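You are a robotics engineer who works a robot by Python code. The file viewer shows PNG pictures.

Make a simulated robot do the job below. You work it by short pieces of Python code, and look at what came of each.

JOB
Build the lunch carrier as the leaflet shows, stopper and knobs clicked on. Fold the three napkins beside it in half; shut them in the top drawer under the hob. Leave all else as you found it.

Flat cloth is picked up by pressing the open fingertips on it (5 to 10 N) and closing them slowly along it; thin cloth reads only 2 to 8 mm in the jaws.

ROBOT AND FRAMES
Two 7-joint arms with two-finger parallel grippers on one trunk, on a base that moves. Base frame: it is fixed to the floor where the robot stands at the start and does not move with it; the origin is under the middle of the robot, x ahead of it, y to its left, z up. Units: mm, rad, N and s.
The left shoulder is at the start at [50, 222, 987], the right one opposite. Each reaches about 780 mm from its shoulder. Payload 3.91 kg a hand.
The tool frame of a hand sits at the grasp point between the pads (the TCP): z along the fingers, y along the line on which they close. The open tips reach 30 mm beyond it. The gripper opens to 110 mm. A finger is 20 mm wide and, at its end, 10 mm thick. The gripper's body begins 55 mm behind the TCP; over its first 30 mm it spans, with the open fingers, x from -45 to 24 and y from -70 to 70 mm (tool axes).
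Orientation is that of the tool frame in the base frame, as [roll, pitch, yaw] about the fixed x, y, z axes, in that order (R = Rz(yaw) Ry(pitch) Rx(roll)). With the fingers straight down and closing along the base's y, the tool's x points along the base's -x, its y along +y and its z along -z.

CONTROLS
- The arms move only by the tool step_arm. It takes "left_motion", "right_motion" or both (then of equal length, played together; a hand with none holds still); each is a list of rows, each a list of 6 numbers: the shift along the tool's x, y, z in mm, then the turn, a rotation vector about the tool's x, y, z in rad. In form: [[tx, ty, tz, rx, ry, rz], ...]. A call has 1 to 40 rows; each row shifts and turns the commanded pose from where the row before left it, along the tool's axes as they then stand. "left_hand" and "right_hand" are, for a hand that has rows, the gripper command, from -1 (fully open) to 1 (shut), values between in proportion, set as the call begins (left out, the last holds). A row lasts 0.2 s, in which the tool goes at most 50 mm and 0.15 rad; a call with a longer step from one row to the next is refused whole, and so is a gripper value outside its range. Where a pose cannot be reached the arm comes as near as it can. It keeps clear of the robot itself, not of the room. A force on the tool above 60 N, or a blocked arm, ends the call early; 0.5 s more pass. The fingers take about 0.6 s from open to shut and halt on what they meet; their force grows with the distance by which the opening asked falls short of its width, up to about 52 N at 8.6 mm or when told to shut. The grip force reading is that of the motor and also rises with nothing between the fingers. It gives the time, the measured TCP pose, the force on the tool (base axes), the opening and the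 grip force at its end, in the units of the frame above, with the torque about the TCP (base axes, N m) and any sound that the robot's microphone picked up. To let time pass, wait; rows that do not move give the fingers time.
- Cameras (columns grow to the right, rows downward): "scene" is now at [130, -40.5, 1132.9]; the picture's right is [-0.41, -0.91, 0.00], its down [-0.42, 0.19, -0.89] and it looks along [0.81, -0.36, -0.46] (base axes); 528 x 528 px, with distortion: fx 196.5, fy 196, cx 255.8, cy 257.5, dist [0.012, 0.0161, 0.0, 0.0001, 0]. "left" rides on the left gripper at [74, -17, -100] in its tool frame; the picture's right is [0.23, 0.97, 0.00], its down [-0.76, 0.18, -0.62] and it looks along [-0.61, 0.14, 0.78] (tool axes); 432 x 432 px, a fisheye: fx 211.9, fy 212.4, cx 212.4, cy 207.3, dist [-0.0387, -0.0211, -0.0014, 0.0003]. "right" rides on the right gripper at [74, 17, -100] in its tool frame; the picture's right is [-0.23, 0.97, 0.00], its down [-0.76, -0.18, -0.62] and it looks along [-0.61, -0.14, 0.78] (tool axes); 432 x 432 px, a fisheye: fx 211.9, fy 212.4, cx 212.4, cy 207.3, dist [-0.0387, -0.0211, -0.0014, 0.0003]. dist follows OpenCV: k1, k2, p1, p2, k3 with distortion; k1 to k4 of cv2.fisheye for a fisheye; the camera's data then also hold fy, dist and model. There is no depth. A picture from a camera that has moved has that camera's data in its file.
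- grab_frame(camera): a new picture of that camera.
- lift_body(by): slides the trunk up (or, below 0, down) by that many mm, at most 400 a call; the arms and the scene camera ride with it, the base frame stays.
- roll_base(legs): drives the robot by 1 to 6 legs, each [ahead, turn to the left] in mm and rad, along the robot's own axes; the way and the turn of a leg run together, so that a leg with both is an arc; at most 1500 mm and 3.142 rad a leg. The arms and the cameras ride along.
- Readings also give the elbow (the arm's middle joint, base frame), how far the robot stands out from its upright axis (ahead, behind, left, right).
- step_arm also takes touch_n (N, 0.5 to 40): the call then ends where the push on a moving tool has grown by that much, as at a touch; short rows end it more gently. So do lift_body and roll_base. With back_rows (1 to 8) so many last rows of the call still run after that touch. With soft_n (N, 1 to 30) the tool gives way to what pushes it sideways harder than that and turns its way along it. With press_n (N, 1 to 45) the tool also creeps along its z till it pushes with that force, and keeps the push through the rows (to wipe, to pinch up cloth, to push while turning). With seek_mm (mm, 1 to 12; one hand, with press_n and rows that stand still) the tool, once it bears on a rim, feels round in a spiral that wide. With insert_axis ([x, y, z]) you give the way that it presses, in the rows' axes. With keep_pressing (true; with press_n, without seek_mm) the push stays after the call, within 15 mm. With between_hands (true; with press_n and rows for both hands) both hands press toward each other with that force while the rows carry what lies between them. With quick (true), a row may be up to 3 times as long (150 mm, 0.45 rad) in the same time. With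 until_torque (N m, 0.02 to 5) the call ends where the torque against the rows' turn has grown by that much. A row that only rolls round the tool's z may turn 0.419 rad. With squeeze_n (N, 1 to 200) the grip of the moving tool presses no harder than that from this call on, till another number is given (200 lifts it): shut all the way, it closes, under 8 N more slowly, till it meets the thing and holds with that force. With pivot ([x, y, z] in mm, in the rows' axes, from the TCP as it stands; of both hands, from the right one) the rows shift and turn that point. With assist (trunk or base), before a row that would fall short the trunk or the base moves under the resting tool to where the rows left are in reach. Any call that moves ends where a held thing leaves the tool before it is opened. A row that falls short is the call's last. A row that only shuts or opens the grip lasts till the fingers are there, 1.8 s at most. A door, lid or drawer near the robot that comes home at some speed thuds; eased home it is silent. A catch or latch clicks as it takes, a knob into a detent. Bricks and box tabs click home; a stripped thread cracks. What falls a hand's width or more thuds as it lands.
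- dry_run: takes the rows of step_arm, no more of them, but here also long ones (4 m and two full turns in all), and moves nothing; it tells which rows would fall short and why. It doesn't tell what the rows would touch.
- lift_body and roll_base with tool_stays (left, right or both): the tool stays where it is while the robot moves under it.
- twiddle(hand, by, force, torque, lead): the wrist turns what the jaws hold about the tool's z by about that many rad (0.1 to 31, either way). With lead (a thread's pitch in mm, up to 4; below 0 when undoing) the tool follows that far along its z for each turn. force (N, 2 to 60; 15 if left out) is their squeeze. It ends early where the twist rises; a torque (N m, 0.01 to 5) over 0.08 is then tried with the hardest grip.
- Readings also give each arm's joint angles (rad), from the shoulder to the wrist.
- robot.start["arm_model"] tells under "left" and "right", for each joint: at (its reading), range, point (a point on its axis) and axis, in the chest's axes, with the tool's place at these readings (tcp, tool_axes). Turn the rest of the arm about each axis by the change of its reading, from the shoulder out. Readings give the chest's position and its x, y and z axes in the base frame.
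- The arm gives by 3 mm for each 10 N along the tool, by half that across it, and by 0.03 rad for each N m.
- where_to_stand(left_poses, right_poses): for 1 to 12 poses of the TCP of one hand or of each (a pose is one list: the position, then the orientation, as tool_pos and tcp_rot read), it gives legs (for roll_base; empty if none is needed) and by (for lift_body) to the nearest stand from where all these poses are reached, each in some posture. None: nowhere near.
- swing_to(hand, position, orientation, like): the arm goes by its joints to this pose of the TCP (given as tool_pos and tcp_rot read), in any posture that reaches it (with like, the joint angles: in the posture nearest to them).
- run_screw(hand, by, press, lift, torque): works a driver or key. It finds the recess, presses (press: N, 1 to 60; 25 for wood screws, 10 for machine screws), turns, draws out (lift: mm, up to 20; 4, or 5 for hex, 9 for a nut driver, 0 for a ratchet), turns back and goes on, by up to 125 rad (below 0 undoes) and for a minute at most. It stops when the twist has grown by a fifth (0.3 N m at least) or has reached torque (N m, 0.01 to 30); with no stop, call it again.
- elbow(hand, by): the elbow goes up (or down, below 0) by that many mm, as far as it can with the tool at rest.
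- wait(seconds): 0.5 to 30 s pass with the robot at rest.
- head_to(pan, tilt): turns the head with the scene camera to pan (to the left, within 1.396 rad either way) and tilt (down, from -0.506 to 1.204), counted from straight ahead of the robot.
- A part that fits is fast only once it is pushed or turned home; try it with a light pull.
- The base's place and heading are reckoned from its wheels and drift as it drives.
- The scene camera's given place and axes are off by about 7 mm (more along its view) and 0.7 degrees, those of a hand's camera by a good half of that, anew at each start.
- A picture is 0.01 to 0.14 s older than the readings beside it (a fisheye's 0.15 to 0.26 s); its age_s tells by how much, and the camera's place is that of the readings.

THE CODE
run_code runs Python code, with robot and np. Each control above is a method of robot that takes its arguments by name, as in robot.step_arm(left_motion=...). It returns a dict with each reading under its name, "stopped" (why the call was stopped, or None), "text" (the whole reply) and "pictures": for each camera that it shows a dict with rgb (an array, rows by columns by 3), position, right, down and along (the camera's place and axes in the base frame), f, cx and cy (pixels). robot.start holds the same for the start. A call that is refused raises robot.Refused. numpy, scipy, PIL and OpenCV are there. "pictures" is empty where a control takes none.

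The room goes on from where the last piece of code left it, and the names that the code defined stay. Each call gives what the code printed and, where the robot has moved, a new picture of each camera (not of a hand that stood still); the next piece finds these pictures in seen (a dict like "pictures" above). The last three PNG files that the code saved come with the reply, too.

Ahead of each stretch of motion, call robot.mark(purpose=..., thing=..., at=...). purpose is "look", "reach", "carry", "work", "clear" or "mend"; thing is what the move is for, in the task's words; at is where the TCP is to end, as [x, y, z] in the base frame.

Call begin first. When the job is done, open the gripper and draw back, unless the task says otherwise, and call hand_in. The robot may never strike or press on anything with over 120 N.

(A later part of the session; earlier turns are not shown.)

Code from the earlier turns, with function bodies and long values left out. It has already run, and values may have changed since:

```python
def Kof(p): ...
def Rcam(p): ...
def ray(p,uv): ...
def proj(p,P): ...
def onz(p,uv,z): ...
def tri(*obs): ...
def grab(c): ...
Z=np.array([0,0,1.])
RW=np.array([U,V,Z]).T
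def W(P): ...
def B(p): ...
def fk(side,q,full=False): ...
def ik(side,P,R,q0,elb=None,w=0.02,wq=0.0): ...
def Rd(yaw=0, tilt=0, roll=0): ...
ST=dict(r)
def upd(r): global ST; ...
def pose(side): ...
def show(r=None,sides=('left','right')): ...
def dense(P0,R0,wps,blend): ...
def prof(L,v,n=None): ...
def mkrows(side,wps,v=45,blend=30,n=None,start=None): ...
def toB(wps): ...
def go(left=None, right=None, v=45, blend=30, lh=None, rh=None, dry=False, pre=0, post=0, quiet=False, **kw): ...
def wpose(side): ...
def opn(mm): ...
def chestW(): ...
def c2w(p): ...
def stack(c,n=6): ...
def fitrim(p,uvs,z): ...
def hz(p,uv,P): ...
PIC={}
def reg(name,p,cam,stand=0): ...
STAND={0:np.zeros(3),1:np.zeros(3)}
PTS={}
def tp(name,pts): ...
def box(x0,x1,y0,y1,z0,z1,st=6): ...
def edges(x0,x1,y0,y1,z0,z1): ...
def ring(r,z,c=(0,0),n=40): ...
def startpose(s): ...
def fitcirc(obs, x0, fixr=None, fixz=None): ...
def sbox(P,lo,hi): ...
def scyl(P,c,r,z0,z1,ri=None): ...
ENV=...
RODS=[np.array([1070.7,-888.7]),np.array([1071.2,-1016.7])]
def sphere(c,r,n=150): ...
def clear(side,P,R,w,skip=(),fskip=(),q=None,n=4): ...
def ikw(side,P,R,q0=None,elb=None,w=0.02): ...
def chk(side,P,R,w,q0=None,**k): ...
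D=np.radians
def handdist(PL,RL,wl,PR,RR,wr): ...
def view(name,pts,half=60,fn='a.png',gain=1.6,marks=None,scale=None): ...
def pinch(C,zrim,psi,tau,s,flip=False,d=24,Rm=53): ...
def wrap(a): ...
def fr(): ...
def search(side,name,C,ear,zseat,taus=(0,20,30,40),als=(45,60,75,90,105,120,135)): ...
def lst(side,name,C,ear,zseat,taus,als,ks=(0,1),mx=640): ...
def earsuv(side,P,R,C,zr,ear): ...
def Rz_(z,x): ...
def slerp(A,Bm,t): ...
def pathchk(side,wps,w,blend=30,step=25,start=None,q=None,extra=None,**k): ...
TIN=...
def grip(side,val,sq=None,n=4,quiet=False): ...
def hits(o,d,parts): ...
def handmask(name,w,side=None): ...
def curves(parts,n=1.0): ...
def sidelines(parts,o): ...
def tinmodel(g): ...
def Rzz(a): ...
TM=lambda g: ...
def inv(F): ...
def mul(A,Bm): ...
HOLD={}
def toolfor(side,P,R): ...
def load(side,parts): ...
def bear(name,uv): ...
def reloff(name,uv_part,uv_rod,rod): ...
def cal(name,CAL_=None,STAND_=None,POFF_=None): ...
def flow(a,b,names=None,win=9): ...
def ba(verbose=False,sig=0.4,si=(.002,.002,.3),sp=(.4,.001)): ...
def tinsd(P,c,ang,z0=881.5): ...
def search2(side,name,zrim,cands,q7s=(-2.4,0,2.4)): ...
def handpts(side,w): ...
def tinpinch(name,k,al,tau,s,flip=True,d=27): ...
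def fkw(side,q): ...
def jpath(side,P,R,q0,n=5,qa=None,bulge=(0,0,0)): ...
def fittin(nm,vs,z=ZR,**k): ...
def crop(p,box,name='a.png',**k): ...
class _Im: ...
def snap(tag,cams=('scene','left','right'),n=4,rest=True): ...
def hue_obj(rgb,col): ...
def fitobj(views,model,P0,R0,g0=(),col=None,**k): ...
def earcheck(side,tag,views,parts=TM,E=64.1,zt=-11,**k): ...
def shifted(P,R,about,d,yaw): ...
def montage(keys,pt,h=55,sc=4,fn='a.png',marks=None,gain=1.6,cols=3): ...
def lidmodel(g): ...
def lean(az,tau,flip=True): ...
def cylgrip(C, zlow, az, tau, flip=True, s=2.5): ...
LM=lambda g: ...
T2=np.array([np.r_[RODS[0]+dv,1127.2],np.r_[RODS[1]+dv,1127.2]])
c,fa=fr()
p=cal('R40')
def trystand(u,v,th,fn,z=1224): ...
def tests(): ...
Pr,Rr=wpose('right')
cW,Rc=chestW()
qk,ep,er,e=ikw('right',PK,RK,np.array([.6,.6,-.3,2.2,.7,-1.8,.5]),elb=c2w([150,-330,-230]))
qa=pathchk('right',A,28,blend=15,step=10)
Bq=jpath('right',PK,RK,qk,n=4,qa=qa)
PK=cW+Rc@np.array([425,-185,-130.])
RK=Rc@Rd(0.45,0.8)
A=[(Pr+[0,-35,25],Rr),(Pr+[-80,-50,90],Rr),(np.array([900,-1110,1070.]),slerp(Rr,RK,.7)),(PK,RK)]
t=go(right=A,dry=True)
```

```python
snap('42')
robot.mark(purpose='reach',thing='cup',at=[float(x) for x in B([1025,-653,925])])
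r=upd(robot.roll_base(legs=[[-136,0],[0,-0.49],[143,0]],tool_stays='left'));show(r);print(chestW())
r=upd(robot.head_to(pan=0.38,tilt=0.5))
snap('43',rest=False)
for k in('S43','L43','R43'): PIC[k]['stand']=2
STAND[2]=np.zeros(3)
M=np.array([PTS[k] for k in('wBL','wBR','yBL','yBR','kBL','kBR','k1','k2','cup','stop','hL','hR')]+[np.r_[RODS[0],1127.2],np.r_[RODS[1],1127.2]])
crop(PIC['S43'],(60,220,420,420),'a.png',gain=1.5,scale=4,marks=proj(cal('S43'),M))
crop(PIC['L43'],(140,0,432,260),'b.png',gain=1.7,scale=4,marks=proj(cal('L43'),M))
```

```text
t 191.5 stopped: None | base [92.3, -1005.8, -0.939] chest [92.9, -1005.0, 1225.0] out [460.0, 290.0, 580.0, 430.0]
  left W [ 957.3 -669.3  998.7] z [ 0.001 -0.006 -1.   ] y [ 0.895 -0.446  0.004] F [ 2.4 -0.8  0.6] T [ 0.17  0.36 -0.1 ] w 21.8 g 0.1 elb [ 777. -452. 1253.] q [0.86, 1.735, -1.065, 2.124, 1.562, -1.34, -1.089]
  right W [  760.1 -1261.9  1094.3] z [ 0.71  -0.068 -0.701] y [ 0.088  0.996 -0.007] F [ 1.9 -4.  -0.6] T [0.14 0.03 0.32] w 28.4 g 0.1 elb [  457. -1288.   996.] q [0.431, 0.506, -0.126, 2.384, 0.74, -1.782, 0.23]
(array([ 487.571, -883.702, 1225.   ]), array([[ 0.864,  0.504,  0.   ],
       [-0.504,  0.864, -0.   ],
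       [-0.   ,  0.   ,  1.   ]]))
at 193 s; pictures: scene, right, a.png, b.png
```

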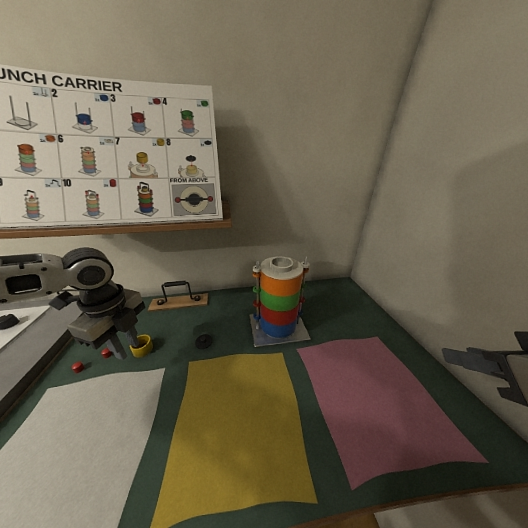

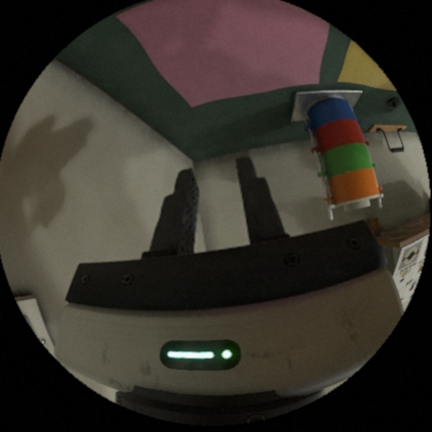

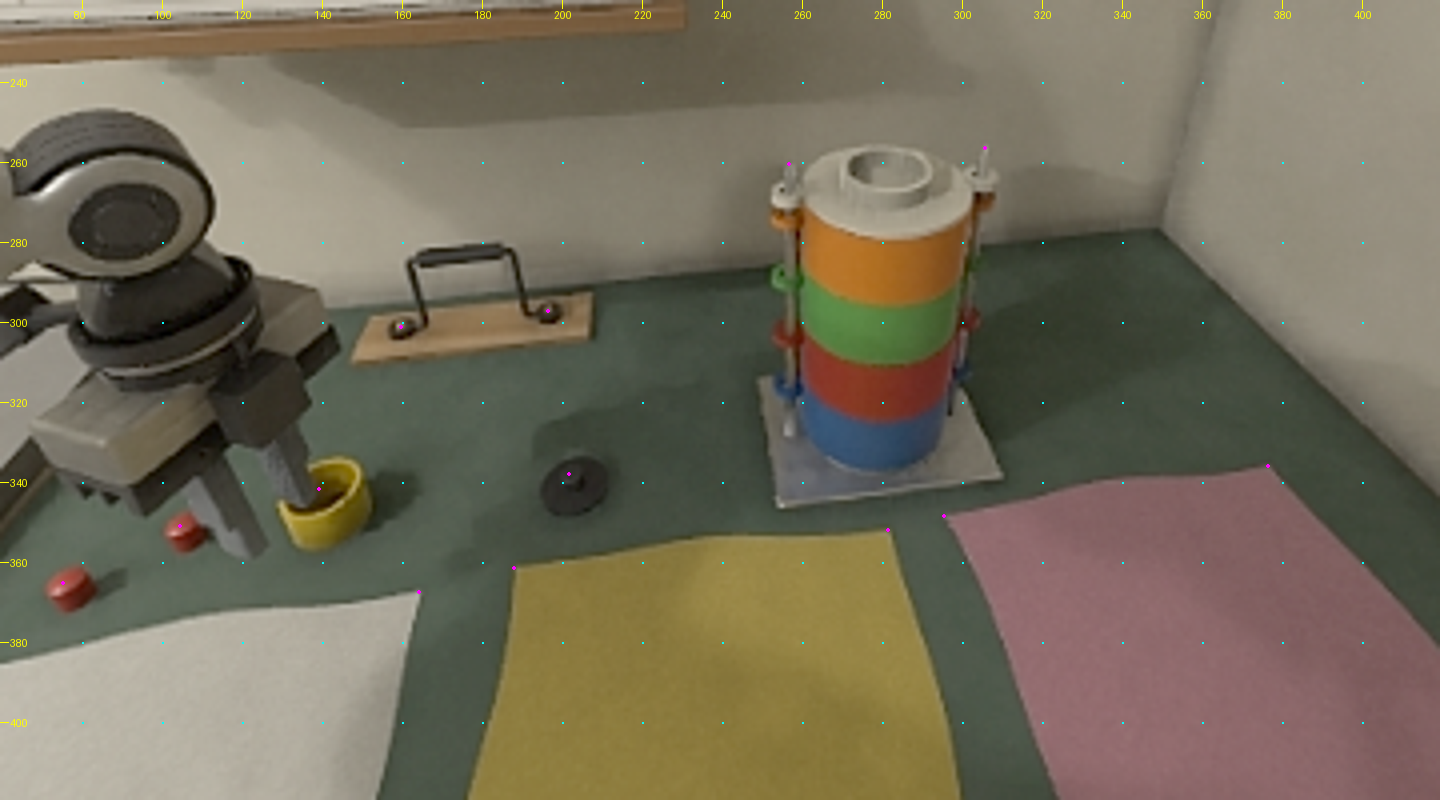

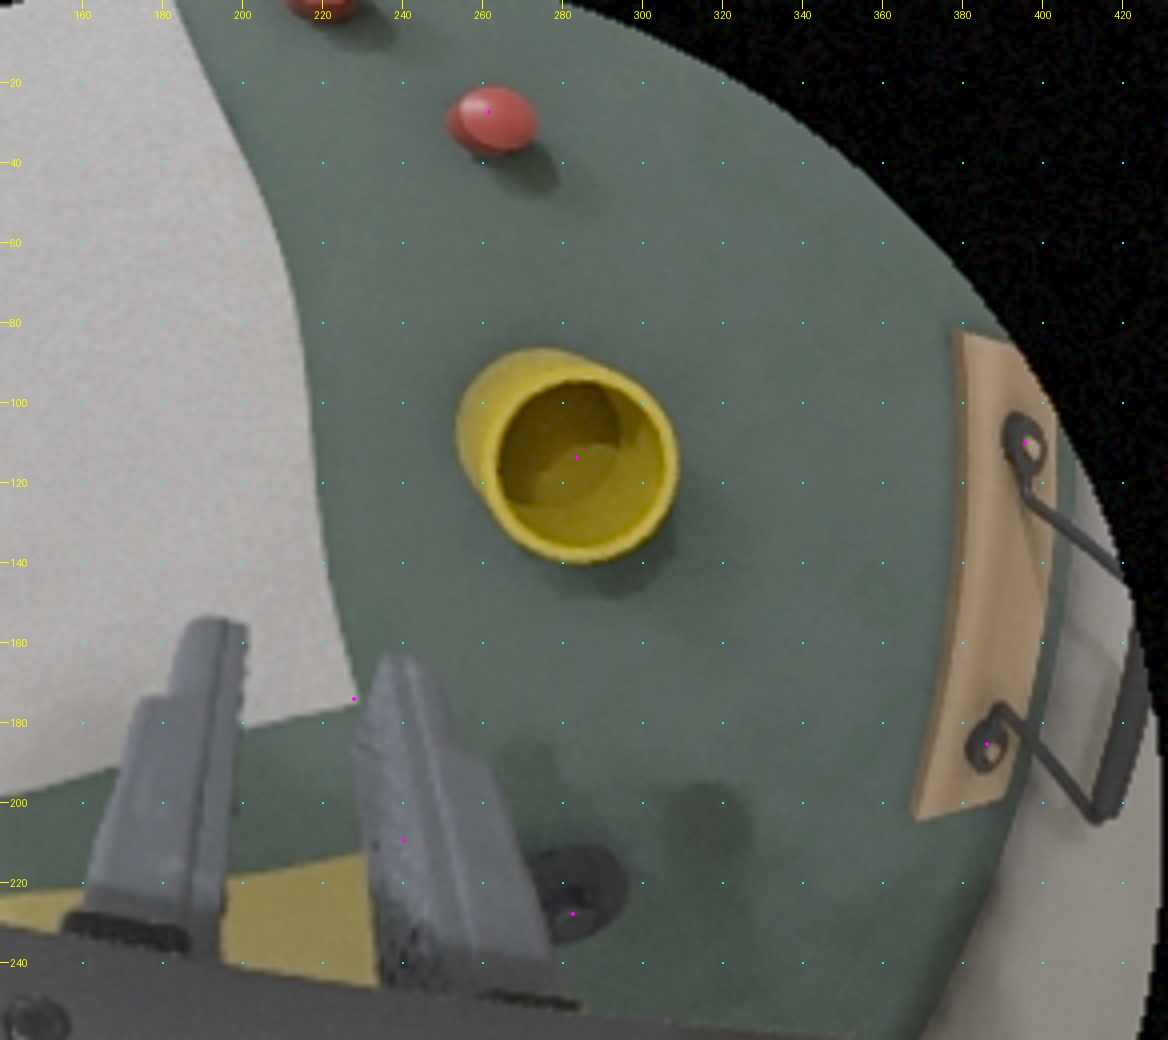

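```python
for k in('S43','L43','R43'): PIC[k]['stand']=0
STAND.pop(2)
cupm=lambda g:[(0,0,g[0],0,-g[1],0)]
Pc,Rc_,gc=fitobj([('L43',22,None),('L25',22,None),('R42',28,None),('L6',110,None)],cupm,np.array([1025,-653.5,913.5]),np.eye(3),[24.5,32.],sg=[1,1.5],sp=(3,3,2),sr=(1e-4,)*3,col='yellow',draw='a.png');print(Pc,gc)
Pc,Rc_,_=fitobj([('L43',22,None)],lambda g:cupm(gc),Pc,np.eye(3),sp=(3,3,.5),sr=(1e-4,)*3,col='yellow');print(Pc)
print('stopper disc',fitcirc([('L8',[(277.3,45),(285,64),(305,80),(335,86),(358,80),(368.5,63)]),('R8',[(361,143),(372,145.5),(388,135),(384,131.5)]),('L43',[(296.5,221),(290,232),(281,235.3),(288,210.5)])],[1021.6,-816,889,24]))
print('stopper knob',fitcirc([('L8',[(317,65),(322,56.5),(332,54),(344,58.5),(349.3,68),(345,77),(335,79.5),(322,75)]),('R8',[(374,149),(379,151.3),(383,147)]),('L7',[(277.5,66),(287,58.7),(298.5,66),(289,74)])],[1021.6,-816,899,7]))
montage(('L8','R8','R42','L7','R7','R33'),[1021.6,-816,890],h=45,sc=5,fn='b.png',gain=2.4)
```

```text
n [86, 90, 79, 89] med 0.33 dP [ 0.17  0.1  -1.57] drot deg [-0. -0.  0.] g [24.36 32.  ]
  total dP [ 1.96 -0.79  0.42] drot [-0. -0.  0.]
[1026.959 -654.293  913.92 ] [24.355 32.   ]
n [90] med 0.14 dP [ 0.09 -0.2  -1.45] drot deg [-0. -0. -0.] g []
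  total dP [ 0.5  -1.14  0.41] drot [-0. -0. -0.]
[1027.464 -655.431  914.325]
stopper disc (array([1022.4, -816.9,  886.4,   24.3]), np.float64(0.82))
stopper knob (array([1022.7, -816.1,  897.8,    8. ]), np.float64(0.37))
at 193 s; pictures: a.png, b.png
```

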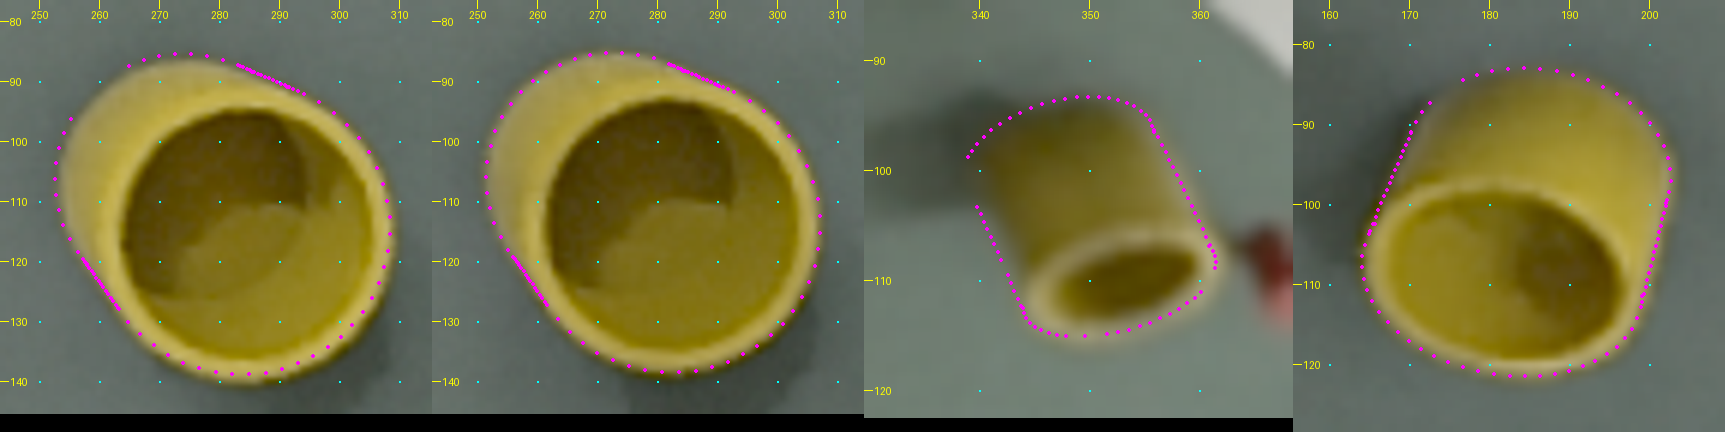

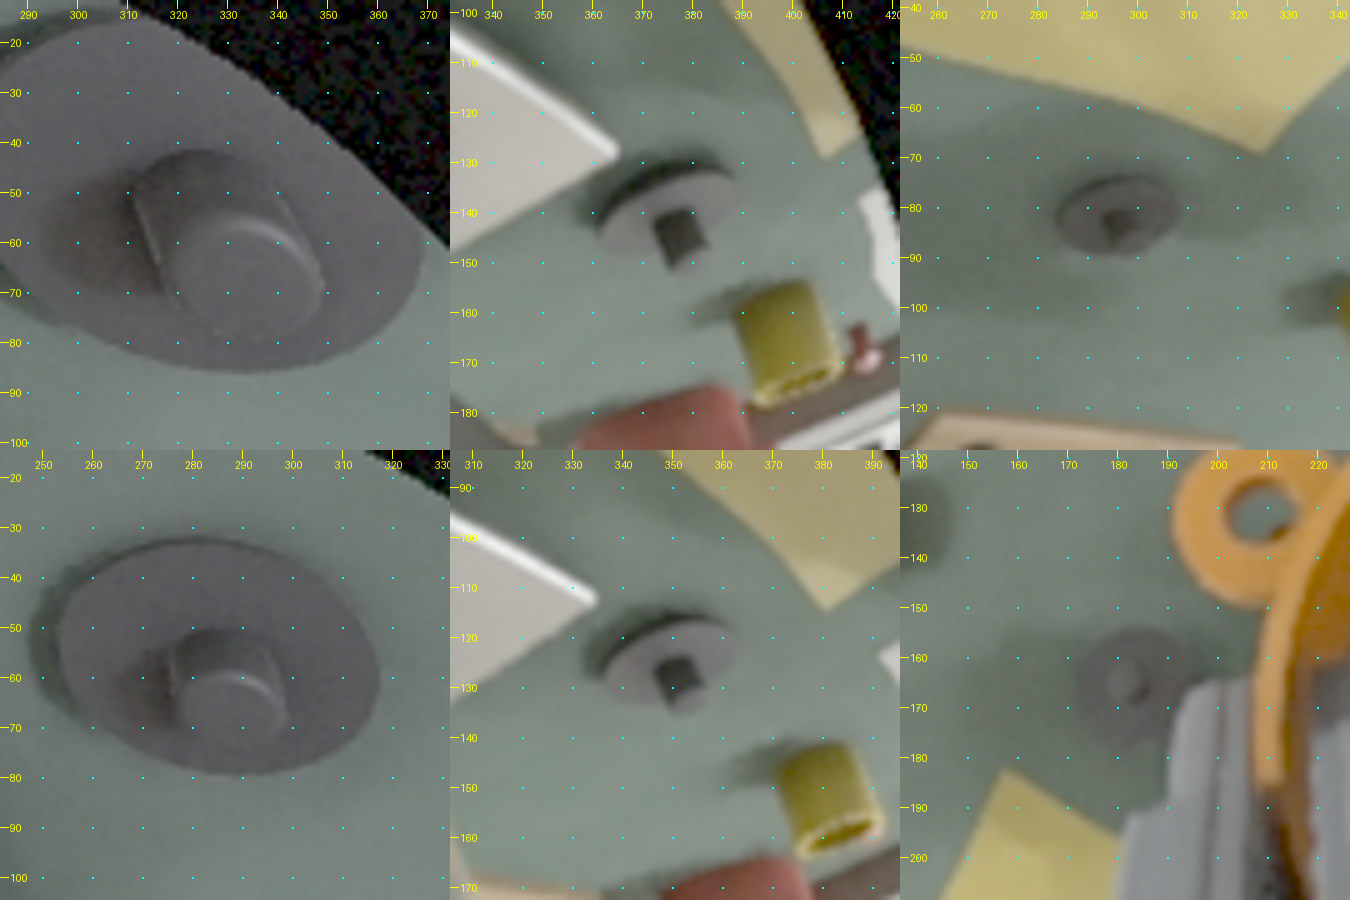

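```python
def Rv(az): return Rz_([0,0,-1],[np.cos(D(az)),np.sin(D(az)),0])
CC=np.array([1027.5,-655.4]);ENV['cup']=lambda P:scyl(P,CC,24.5,882,914)
ENV['stopper']=lambda P:np.minimum(scyl(P,(1023.5,-818),24.5,882,887),scyl(P,(1023.5,-818),8,882,899))
PC=np.r_[CC,926.5];RC=Rv(90)
L=[(np.array([985,-662,957.]),Rv(80)),(PC+Z*26,RC),(PC,RC)]
q=pathchk('left',L,70,blend=10,step=10)
RC2=Rv(150);PC2=np.r_[c,1105+45]
L2=[(PC+Z*22,RC),(PC+[-80,-30,40],RC),(np.array([925,-880,1130.]),Rv(125)),(PC2+[-90,15,42],RC2),(PC2+Z*42,RC2),(PC2,RC2)]
q=pathchk('left',L2,49,blend=20,step=12,start=(PC,RC),q=q,skip=('cup',),extra=np.vstack([ring(24.5,45),ring(24.5,13)]))
go(left=L+L2,dry=True)
```

```text
left len 181 ikerr 0 qend [ 0.8   1.51 -1.12  1.76  1.47 -1.26 -0.79] limit margin [1.95 0.83 1.44 0.39 1.3  0.66 1.91] elb [ 819. -477. 1206.] 
    [((9.6, 0.77), ('fing', 'cup')), ((14.5, 0.99), ('fing', 'table')), ((22.0, 0.83), ('wrist', 'shelf')), ((26.9, 0.17), ('wrist', 'leaflet')), ((31.3, 0.77), ('fore', 'shelf'))]
left len 664 ikerr 0 qend [ 1.66  0.34 -1.29  1.04  1.49 -1.88  0.7 ] limit margin [1.24 0.71 1.27 0.31 1.19 0.02 1.97] elb [ 930. -791. 1255.] 
    [((-5.5, 0.99), ('load', 'lid')), ((-0.5, 0.0), ('load', 'table')), ((2.7, 1.0), ('load', 'orange')), ((3.0, 1.0), ('fing', 'lid')), ((14.5, 0.0), ('fing', 'table'))]
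dry 21 every row is in reach
at 193 s; pictures: scene
```

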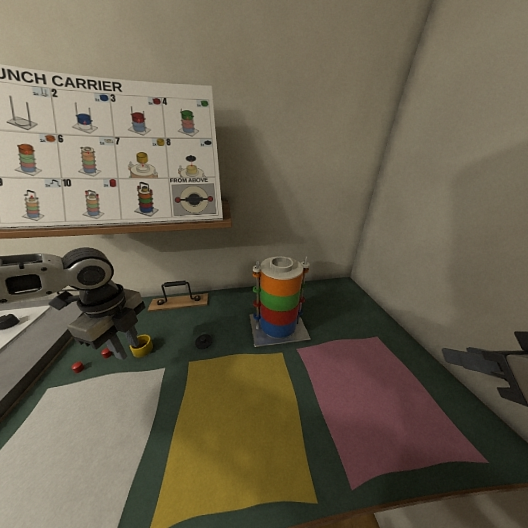

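```python
PC=np.r_[CC,928]
r=go(left=[(np.array([985,-662,957.]),Rv(80)),(PC+Z*25,RC),(PC+Z*16,RC)],lh=opn(70),blend=10,v=25,quiet=True)
r=go(left=[(PC,RC)],v=5,touch_n=7)
r=grip('left',1,15,n=5)
snap('44',('left',))
CM=lambda g:[(0,0,24.4,0,-32,0)]
FC=fitobj([('L44',49,None)],CM,np.r_[CC,914],np.eye(3),sp=(3,3,1),sr=(.003,.003,1e-4),col='yellow',draw='a.png')
HOLD['left']=mul(inv(PIC['L44']['tool']),FC[:2]);print(HOLD['left'][0])
```

```text
t 196.2 stopped: None | base [92.3, -1005.8, -0.939] chest [92.9, -1004.8, 1225.0] out [460.0, 290.0, 570.0, 430.0]
  left W [1027.2 -655.5  928.1] z [-0.002 -0.002 -1.   ] y [ 1.     0.002 -0.002] F [-0.4  0.4 -0.1] T [-0.08 -0.04 -0.13] w 69.9 g 0.1 elb [ 819. -477. 1206.] q [0.784, 1.511, -1.103, 1.759, 1.47, -1.267, -0.791]
  >> left joints allow a turn about the tool's z of: [2.094, -3.665]
t 199.0 stopped: None | base [92.3, -1005.8, -0.939] chest [92.9, -1004.8, 1225.0] out [460.0, 290.0, 570.0, 430.0]
  left W [1027.1 -655.7  927.9] z [-0.002 -0.002 -1.   ] y [ 1.     0.002 -0.002] F [-0.5  0.2 -0.2] T [-0.07 -0.04 -0.15] w 46.1 g 10.0 elb [ 819. -477. 1206.] q [0.784, 1.511, -1.103, 1.759, 1.468, -1.265, -0.791]
  >> left joints allow a turn about the tool's z of: [2.094, -3.665]
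n [47] med 0.17 dP [ 0.37 -0.16 -1.23] drot deg [-0.01  0.01 -0.  ] g []
  total dP [ 0.21 -1.14 -1.49] drot [-0.04  0.05  0.  ]
[-0.846  0.627 15.386]
at 200 s; pictures: scene, left, a.png
```

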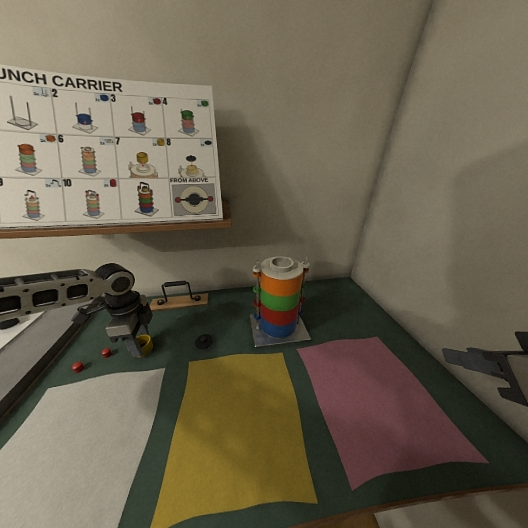

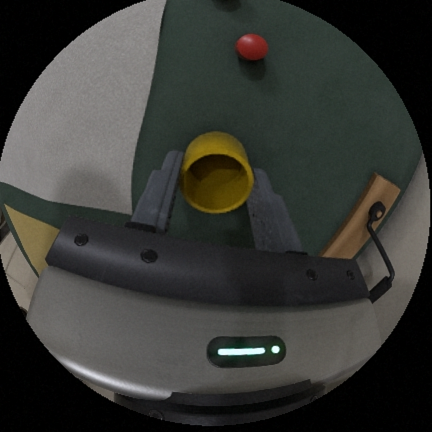

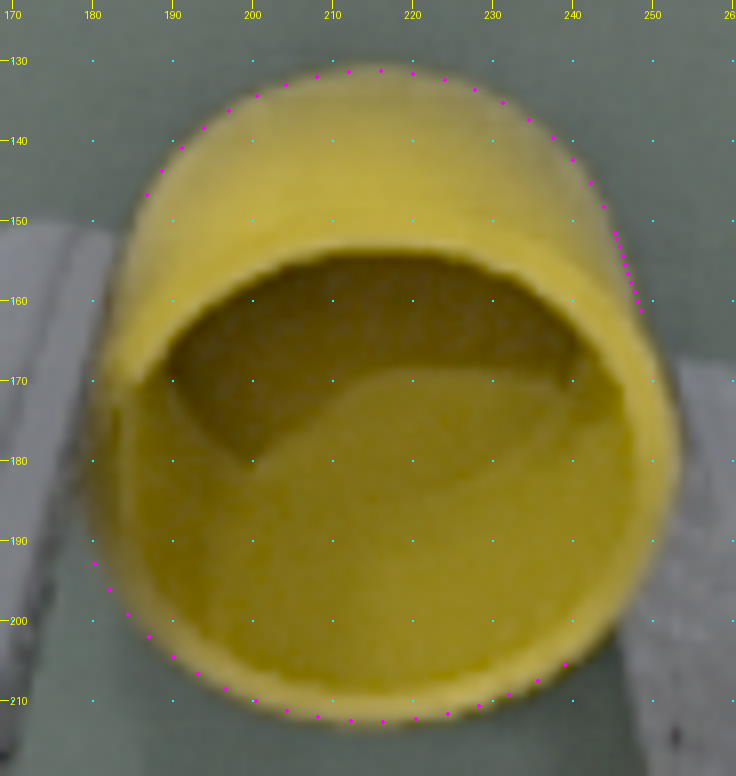

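```python
Pl,Rl=wpose('left')
PH=np.r_[c,1180]
L2=[(Pl+Z*22,Rl),(Pl+[-80,-30,40],Rl),(np.array([925,-880,1135.]),Rv(125)),(PH+[-90,15,14],RC2),(PH,RC2)]
robot.mark(purpose='carry',thing='cup into the lid',at=[float(x) for x in B(np.r_[c,1151])])
r=go(left=L2,blend=20,v=40)
snap('45')
T=np.array([np.r_[RODS[0],1127.2],np.r_[RODS[1],1127.2]])
M=np.vstack([T,ring(55.5,1104.6,c,80),ring(30,1116.6,c,50)])
crop(PIC['L45'],(120,70,320,260),'a.png',gain=1.4,scale=6,marks=proj(cal('L45'),M))
view('R45',T,25,'b.png',marks=T);view('S45',T,25,'c.png',marks=T)
```

```text
t 203.4 stopped: None | base [92.3, -1005.8, -0.939] chest [92.9, -1004.8, 1225.1] out [600.0, 290.0, 360.0, 430.0]
  left W [ 1038.  -1044.2  1179.3] z [-0.001  0.002 -1.   ] y [0.506 0.863 0.002] F [-1.1 -0.2  0.5] T [-0.17 -0.21 -0.19] w 46.1 g 9.3 elb [ 922. -790. 1297.] q [1.819, 0.33, -1.508, 0.997, 1.693, -1.819, 0.686]
  >> left joints allow a turn about the tool's z of: [3.665, -2.269]
at 204 s; pictures: scene, left, a.png, b.png, c.png
```

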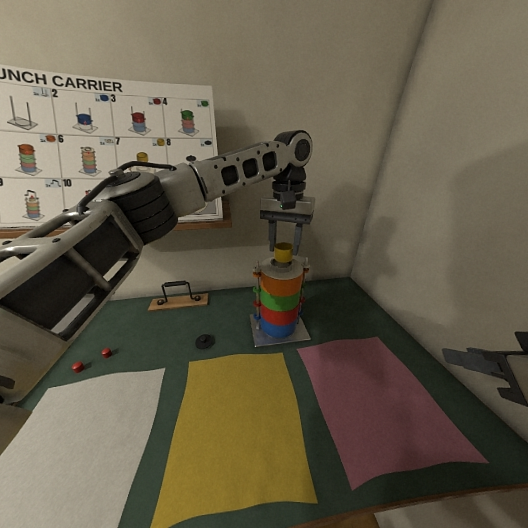

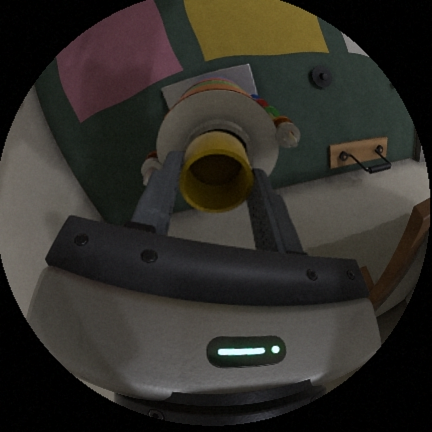

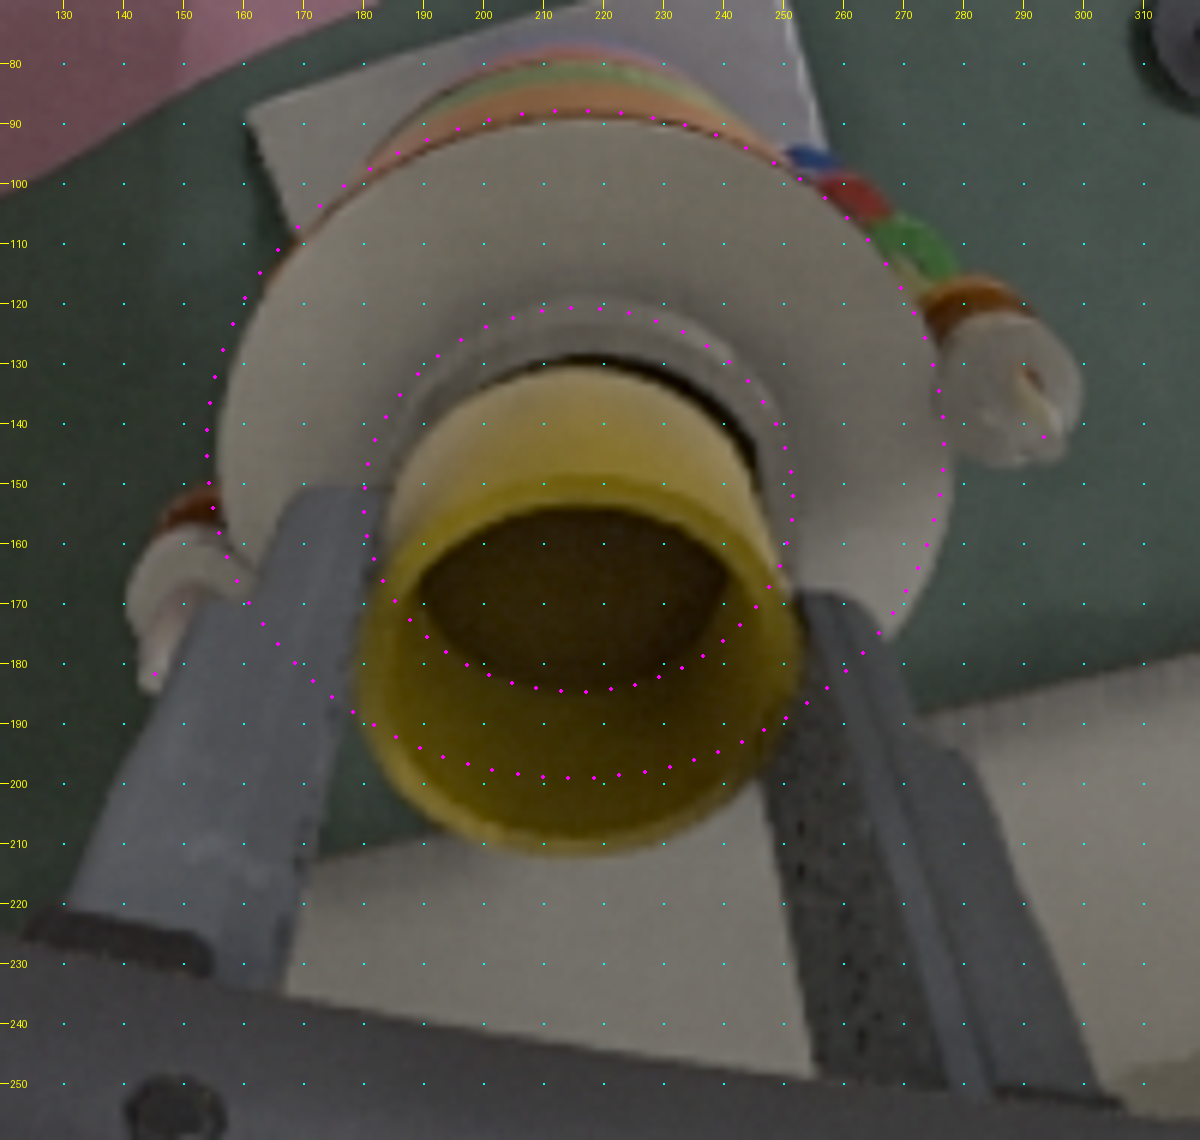

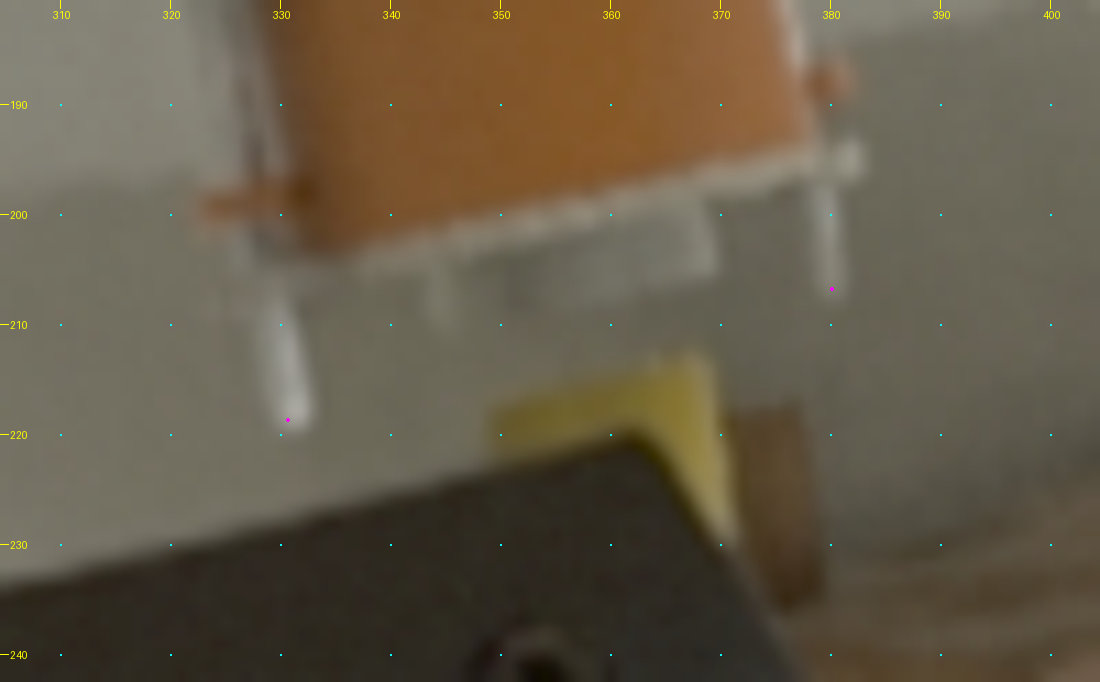

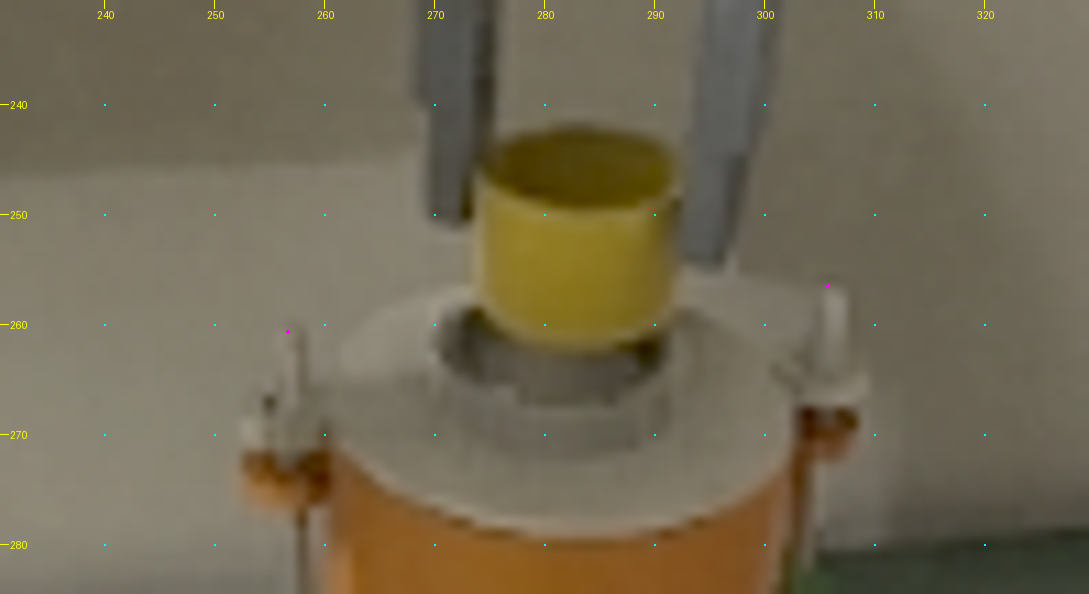

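```python
x,e=fitcirc([('L45',[(155.6,146),(158.5,127),(169,109.3),(190,93.7),(216,89.2),(245,95),(264,108.5),(275.5,128),(278.3,150),(274.5,165)])],[1043,-1043,1104.6,55.3],fixz=1104.6);print(x,e)
x,e=fitcirc([('L45',[(155.6,146),(158.5,127),(169,109.3),(190,93.7),(216,89.2),(245,95),(264,108.5),(275.5,128),(278.3,150),(274.5,165)])],[1043,-1043,1104.6,55.3],fixr=55.2,fixz=1104.6);print(x,e)
print(tri((cal('L45'),(294,144)),(cal('R45'),(380,207.3)),(cal('S45'),(257.2,260.7))),tri((cal('L45'),(144.8,182.5)),(cal('R45'),(331.3,219.3)),(cal('S45'),(306.2,256.7))))
CLid=x[:2]
P,R=wpose('left');R=Rv(150)
off=R@np.array([-0.3,0,0])
P1=np.r_[CLid,1170]-off
r=go(left=[(P1,R)],v=8,quiet=True)
P,_=wpose('left');print(P-P1)
r=go(left=[(P1-Z*3,R),(P1-Z*26,R)],v=3,blend=0,touch_n=6)
snap('46')
crop(PIC['L46'],(120,70,320,260),'a.png',gain=1.4,scale=5);view('R46',T,25,'b.png')
```

```text
[ 1042.9 -1042.3  1104.6    55.9] 0.3
[ 1042.1 -1042.   1104.6    55.3] 0.47
(array([1041.689, -979.873, 1127.86 ]), [1.2, 0.1, 0.5]) (array([ 1040.381, -1107.312,  1128.32 ]), [1.1, 0.3, 0.4])
[0.233 0.066 0.2  ]
t 207.1 stopped: stopped in row 10 (left hand): the force on the tool changed by as much as was asked; the commanded pose now lies on the row's line, as far along as the tool got | base [92.3, -1005.8, -0.939] chest [92.9, -1004.8, 1225.2] out [610.0, 290.0, 370.0, 430.0]
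  left W [ 1041.6 -1042.2  1152.7] z [ 0.004  0.002 -1.   ] y [0.506 0.863 0.004] F [ 1.1 -1.2  2.9] T [-0.02  0.24  0.01] w 46.1 g 9.9 elb [ 927. -783. 1287.] q [1.785, 0.36, -1.545, 1.044, 1.689, -1.758, 0.696]
  >> left joints allow a turn about the tool's z of: [3.665, -2.269]
  >> stopped in row 10 (left hand): the force on the tool changed by as much as was asked; the commanded pose now lies on the row's line, as far along as the tool got
at 208 s; pictures: scene, left, a.png, b.png
```

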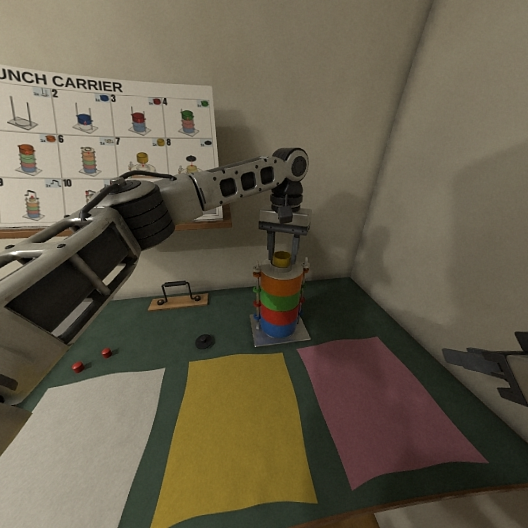

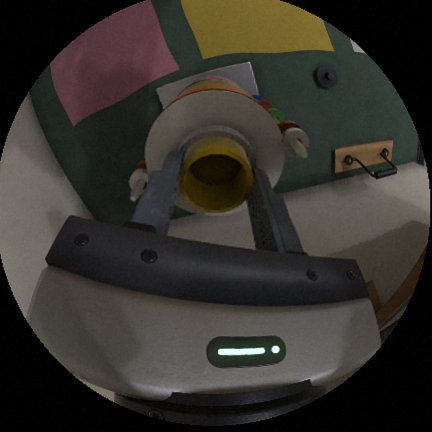

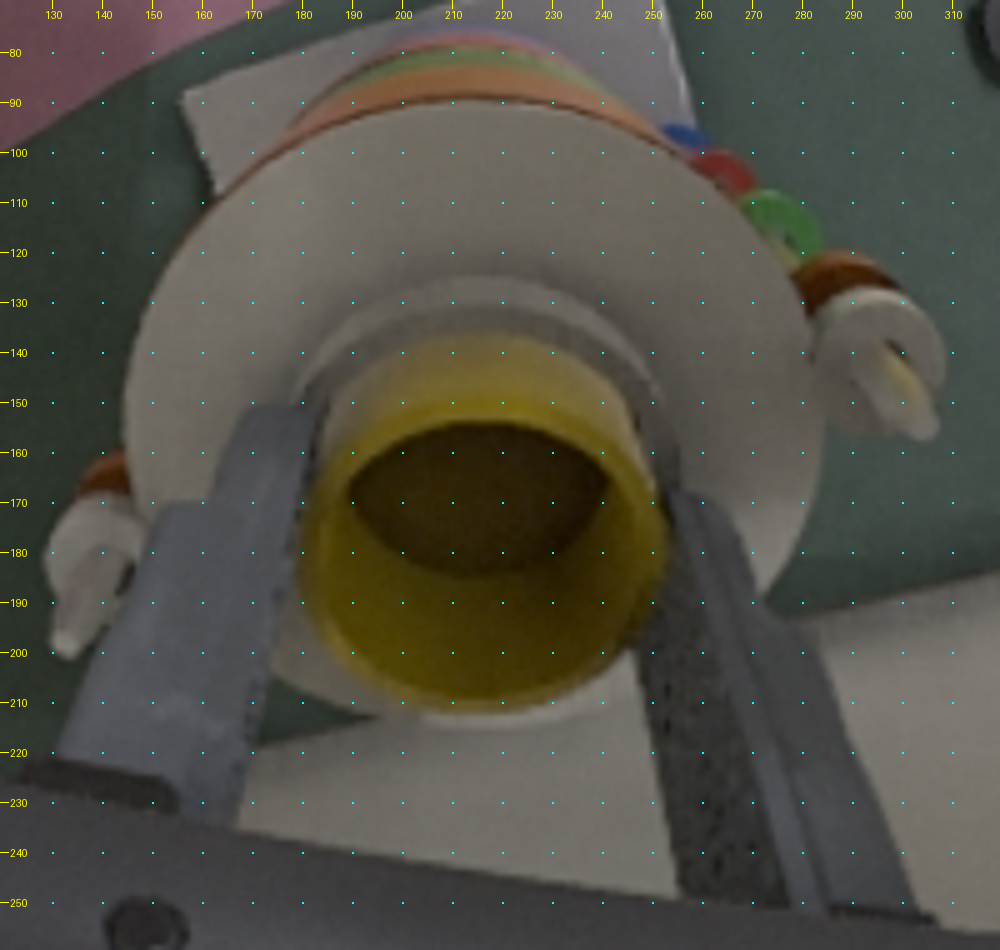

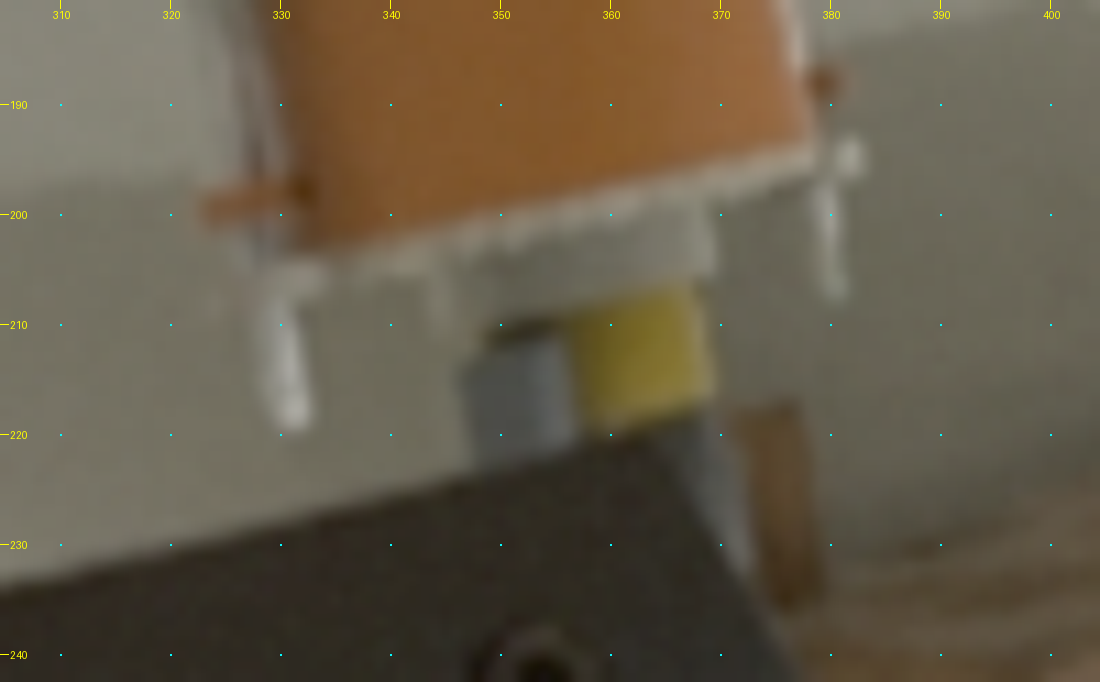

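```python
import inspect
show()
from PIL import Image
Image.fromarray(np.clip(PIC['S46']['rgb'],0,255).astype(np.uint8)).resize((1056,1056),Image.LANCZOS).save('a.png')
Image.fromarray(np.clip(PIC['L46']['rgb'],0,255).astype(np.uint8)).resize((864,864),Image.LANCZOS).save('b.png')
Image.fromarray(np.clip(PIC['R46']['rgb'],0,255).astype(np.uint8)).resize((864,864),Image.LANCZOS).save('c.png')
```

```text
t 207.6 stopped: None | base [92.3, -1005.8, -0.939] chest [92.9, -1004.8, 1225.3] out [610.0, 290.0, 370.0, 430.0]
  left W [ 1041.6 -1042.2  1152.7] z [ 0.004  0.002 -1.   ] y [0.506 0.863 0.004] F [ 1.  -1.3  2.7] T [-0.03  0.27  0.03] w 46.1 g 10.4 elb [ 927. -783. 1287.] q [1.785, 0.36, -1.545, 1.044, 1.689, -1.758, 0.696]
  right W [  760.  -1261.7  1094.4] z [ 0.71  -0.068 -0.701] y [ 0.088  0.996 -0.007] F [ 1.  -4.8 -0.4] T [0.18 0.08 0.53] w 28.4 g 0.1 elb [  457. -1288.   996.] q [0.431, 0.504, -0.126, 2.384, 0.738, -1.782, 0.229]
at 208 s; pictures: a.png, b.png, c.png
```

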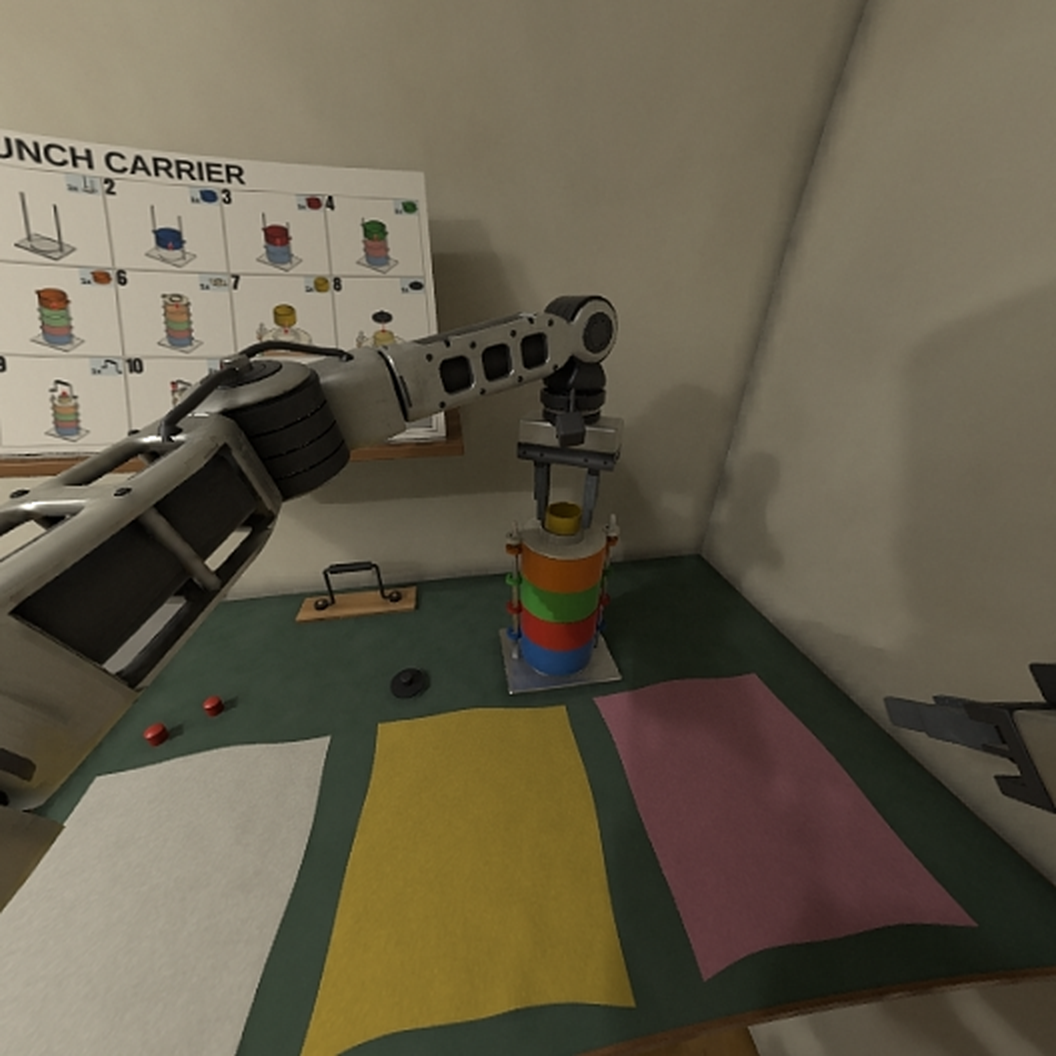

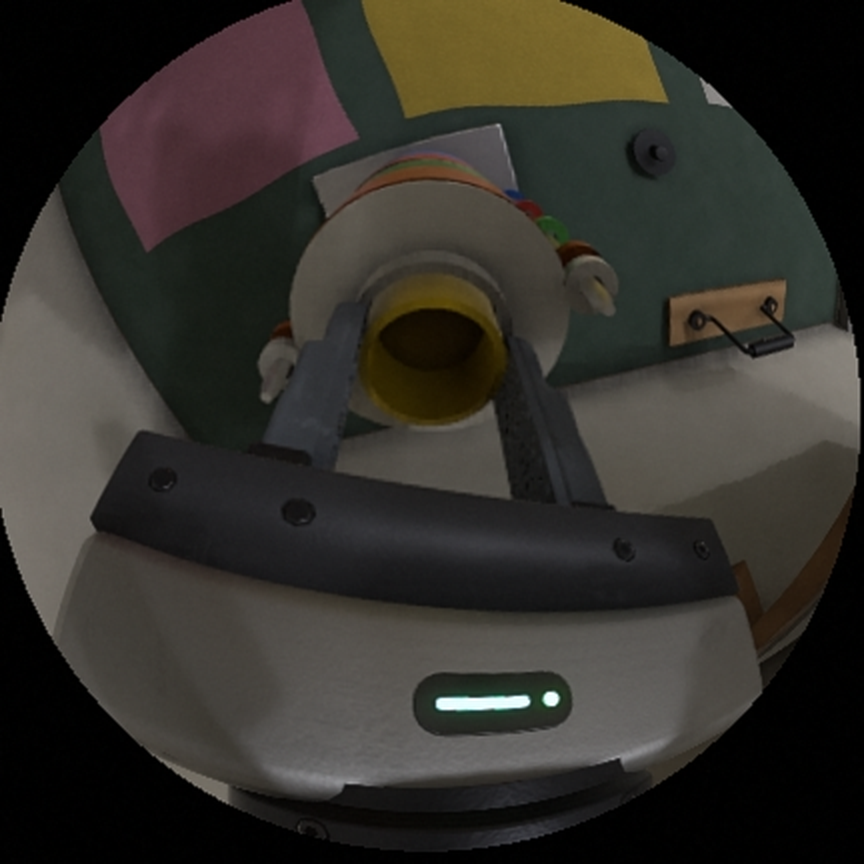

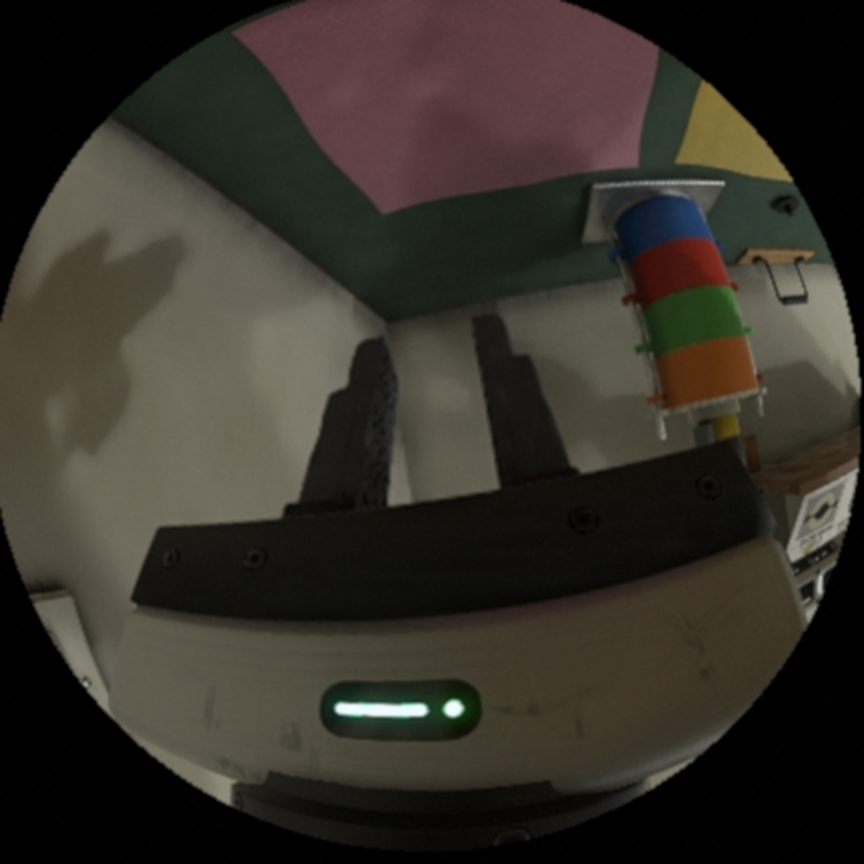

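```python
montage(['L46','S46','R46','L45','S45','L44'],np.array([1023.5,-818,888]),h=22,sc=8,marks=np.vstack([ring(24,887,(1023.5,-818),16),ring(8,898.5,(1023.5,-818),8)]),gain=2.0)
print([k for k in PIC if 'H' in k or k in('S0',)])
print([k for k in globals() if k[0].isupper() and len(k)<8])
crop(PIC['S4'],(0,0,528,528),'b.png',scale=2,gain=1.3)
```

```text
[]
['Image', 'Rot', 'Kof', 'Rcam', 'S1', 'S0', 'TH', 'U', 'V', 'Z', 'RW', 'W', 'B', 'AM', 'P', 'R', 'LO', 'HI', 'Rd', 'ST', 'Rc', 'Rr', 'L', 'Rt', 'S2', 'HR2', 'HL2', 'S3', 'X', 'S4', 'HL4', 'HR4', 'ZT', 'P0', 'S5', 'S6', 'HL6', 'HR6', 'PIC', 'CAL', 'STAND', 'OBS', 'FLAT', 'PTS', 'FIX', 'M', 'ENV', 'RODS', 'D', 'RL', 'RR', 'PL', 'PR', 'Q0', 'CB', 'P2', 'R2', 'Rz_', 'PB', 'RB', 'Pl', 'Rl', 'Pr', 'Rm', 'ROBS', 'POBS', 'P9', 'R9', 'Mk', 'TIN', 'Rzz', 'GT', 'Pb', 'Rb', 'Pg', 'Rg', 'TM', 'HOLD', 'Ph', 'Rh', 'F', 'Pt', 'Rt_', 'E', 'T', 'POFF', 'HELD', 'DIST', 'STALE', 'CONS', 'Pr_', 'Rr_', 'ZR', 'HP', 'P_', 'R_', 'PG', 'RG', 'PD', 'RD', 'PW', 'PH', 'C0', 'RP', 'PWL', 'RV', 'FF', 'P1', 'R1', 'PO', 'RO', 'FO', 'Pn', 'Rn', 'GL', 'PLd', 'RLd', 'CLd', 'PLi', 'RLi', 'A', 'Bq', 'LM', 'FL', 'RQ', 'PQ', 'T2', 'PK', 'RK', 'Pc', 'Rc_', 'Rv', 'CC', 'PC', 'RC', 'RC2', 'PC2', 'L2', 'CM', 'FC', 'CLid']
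at 208 s; pictures: a.png, b.png
```

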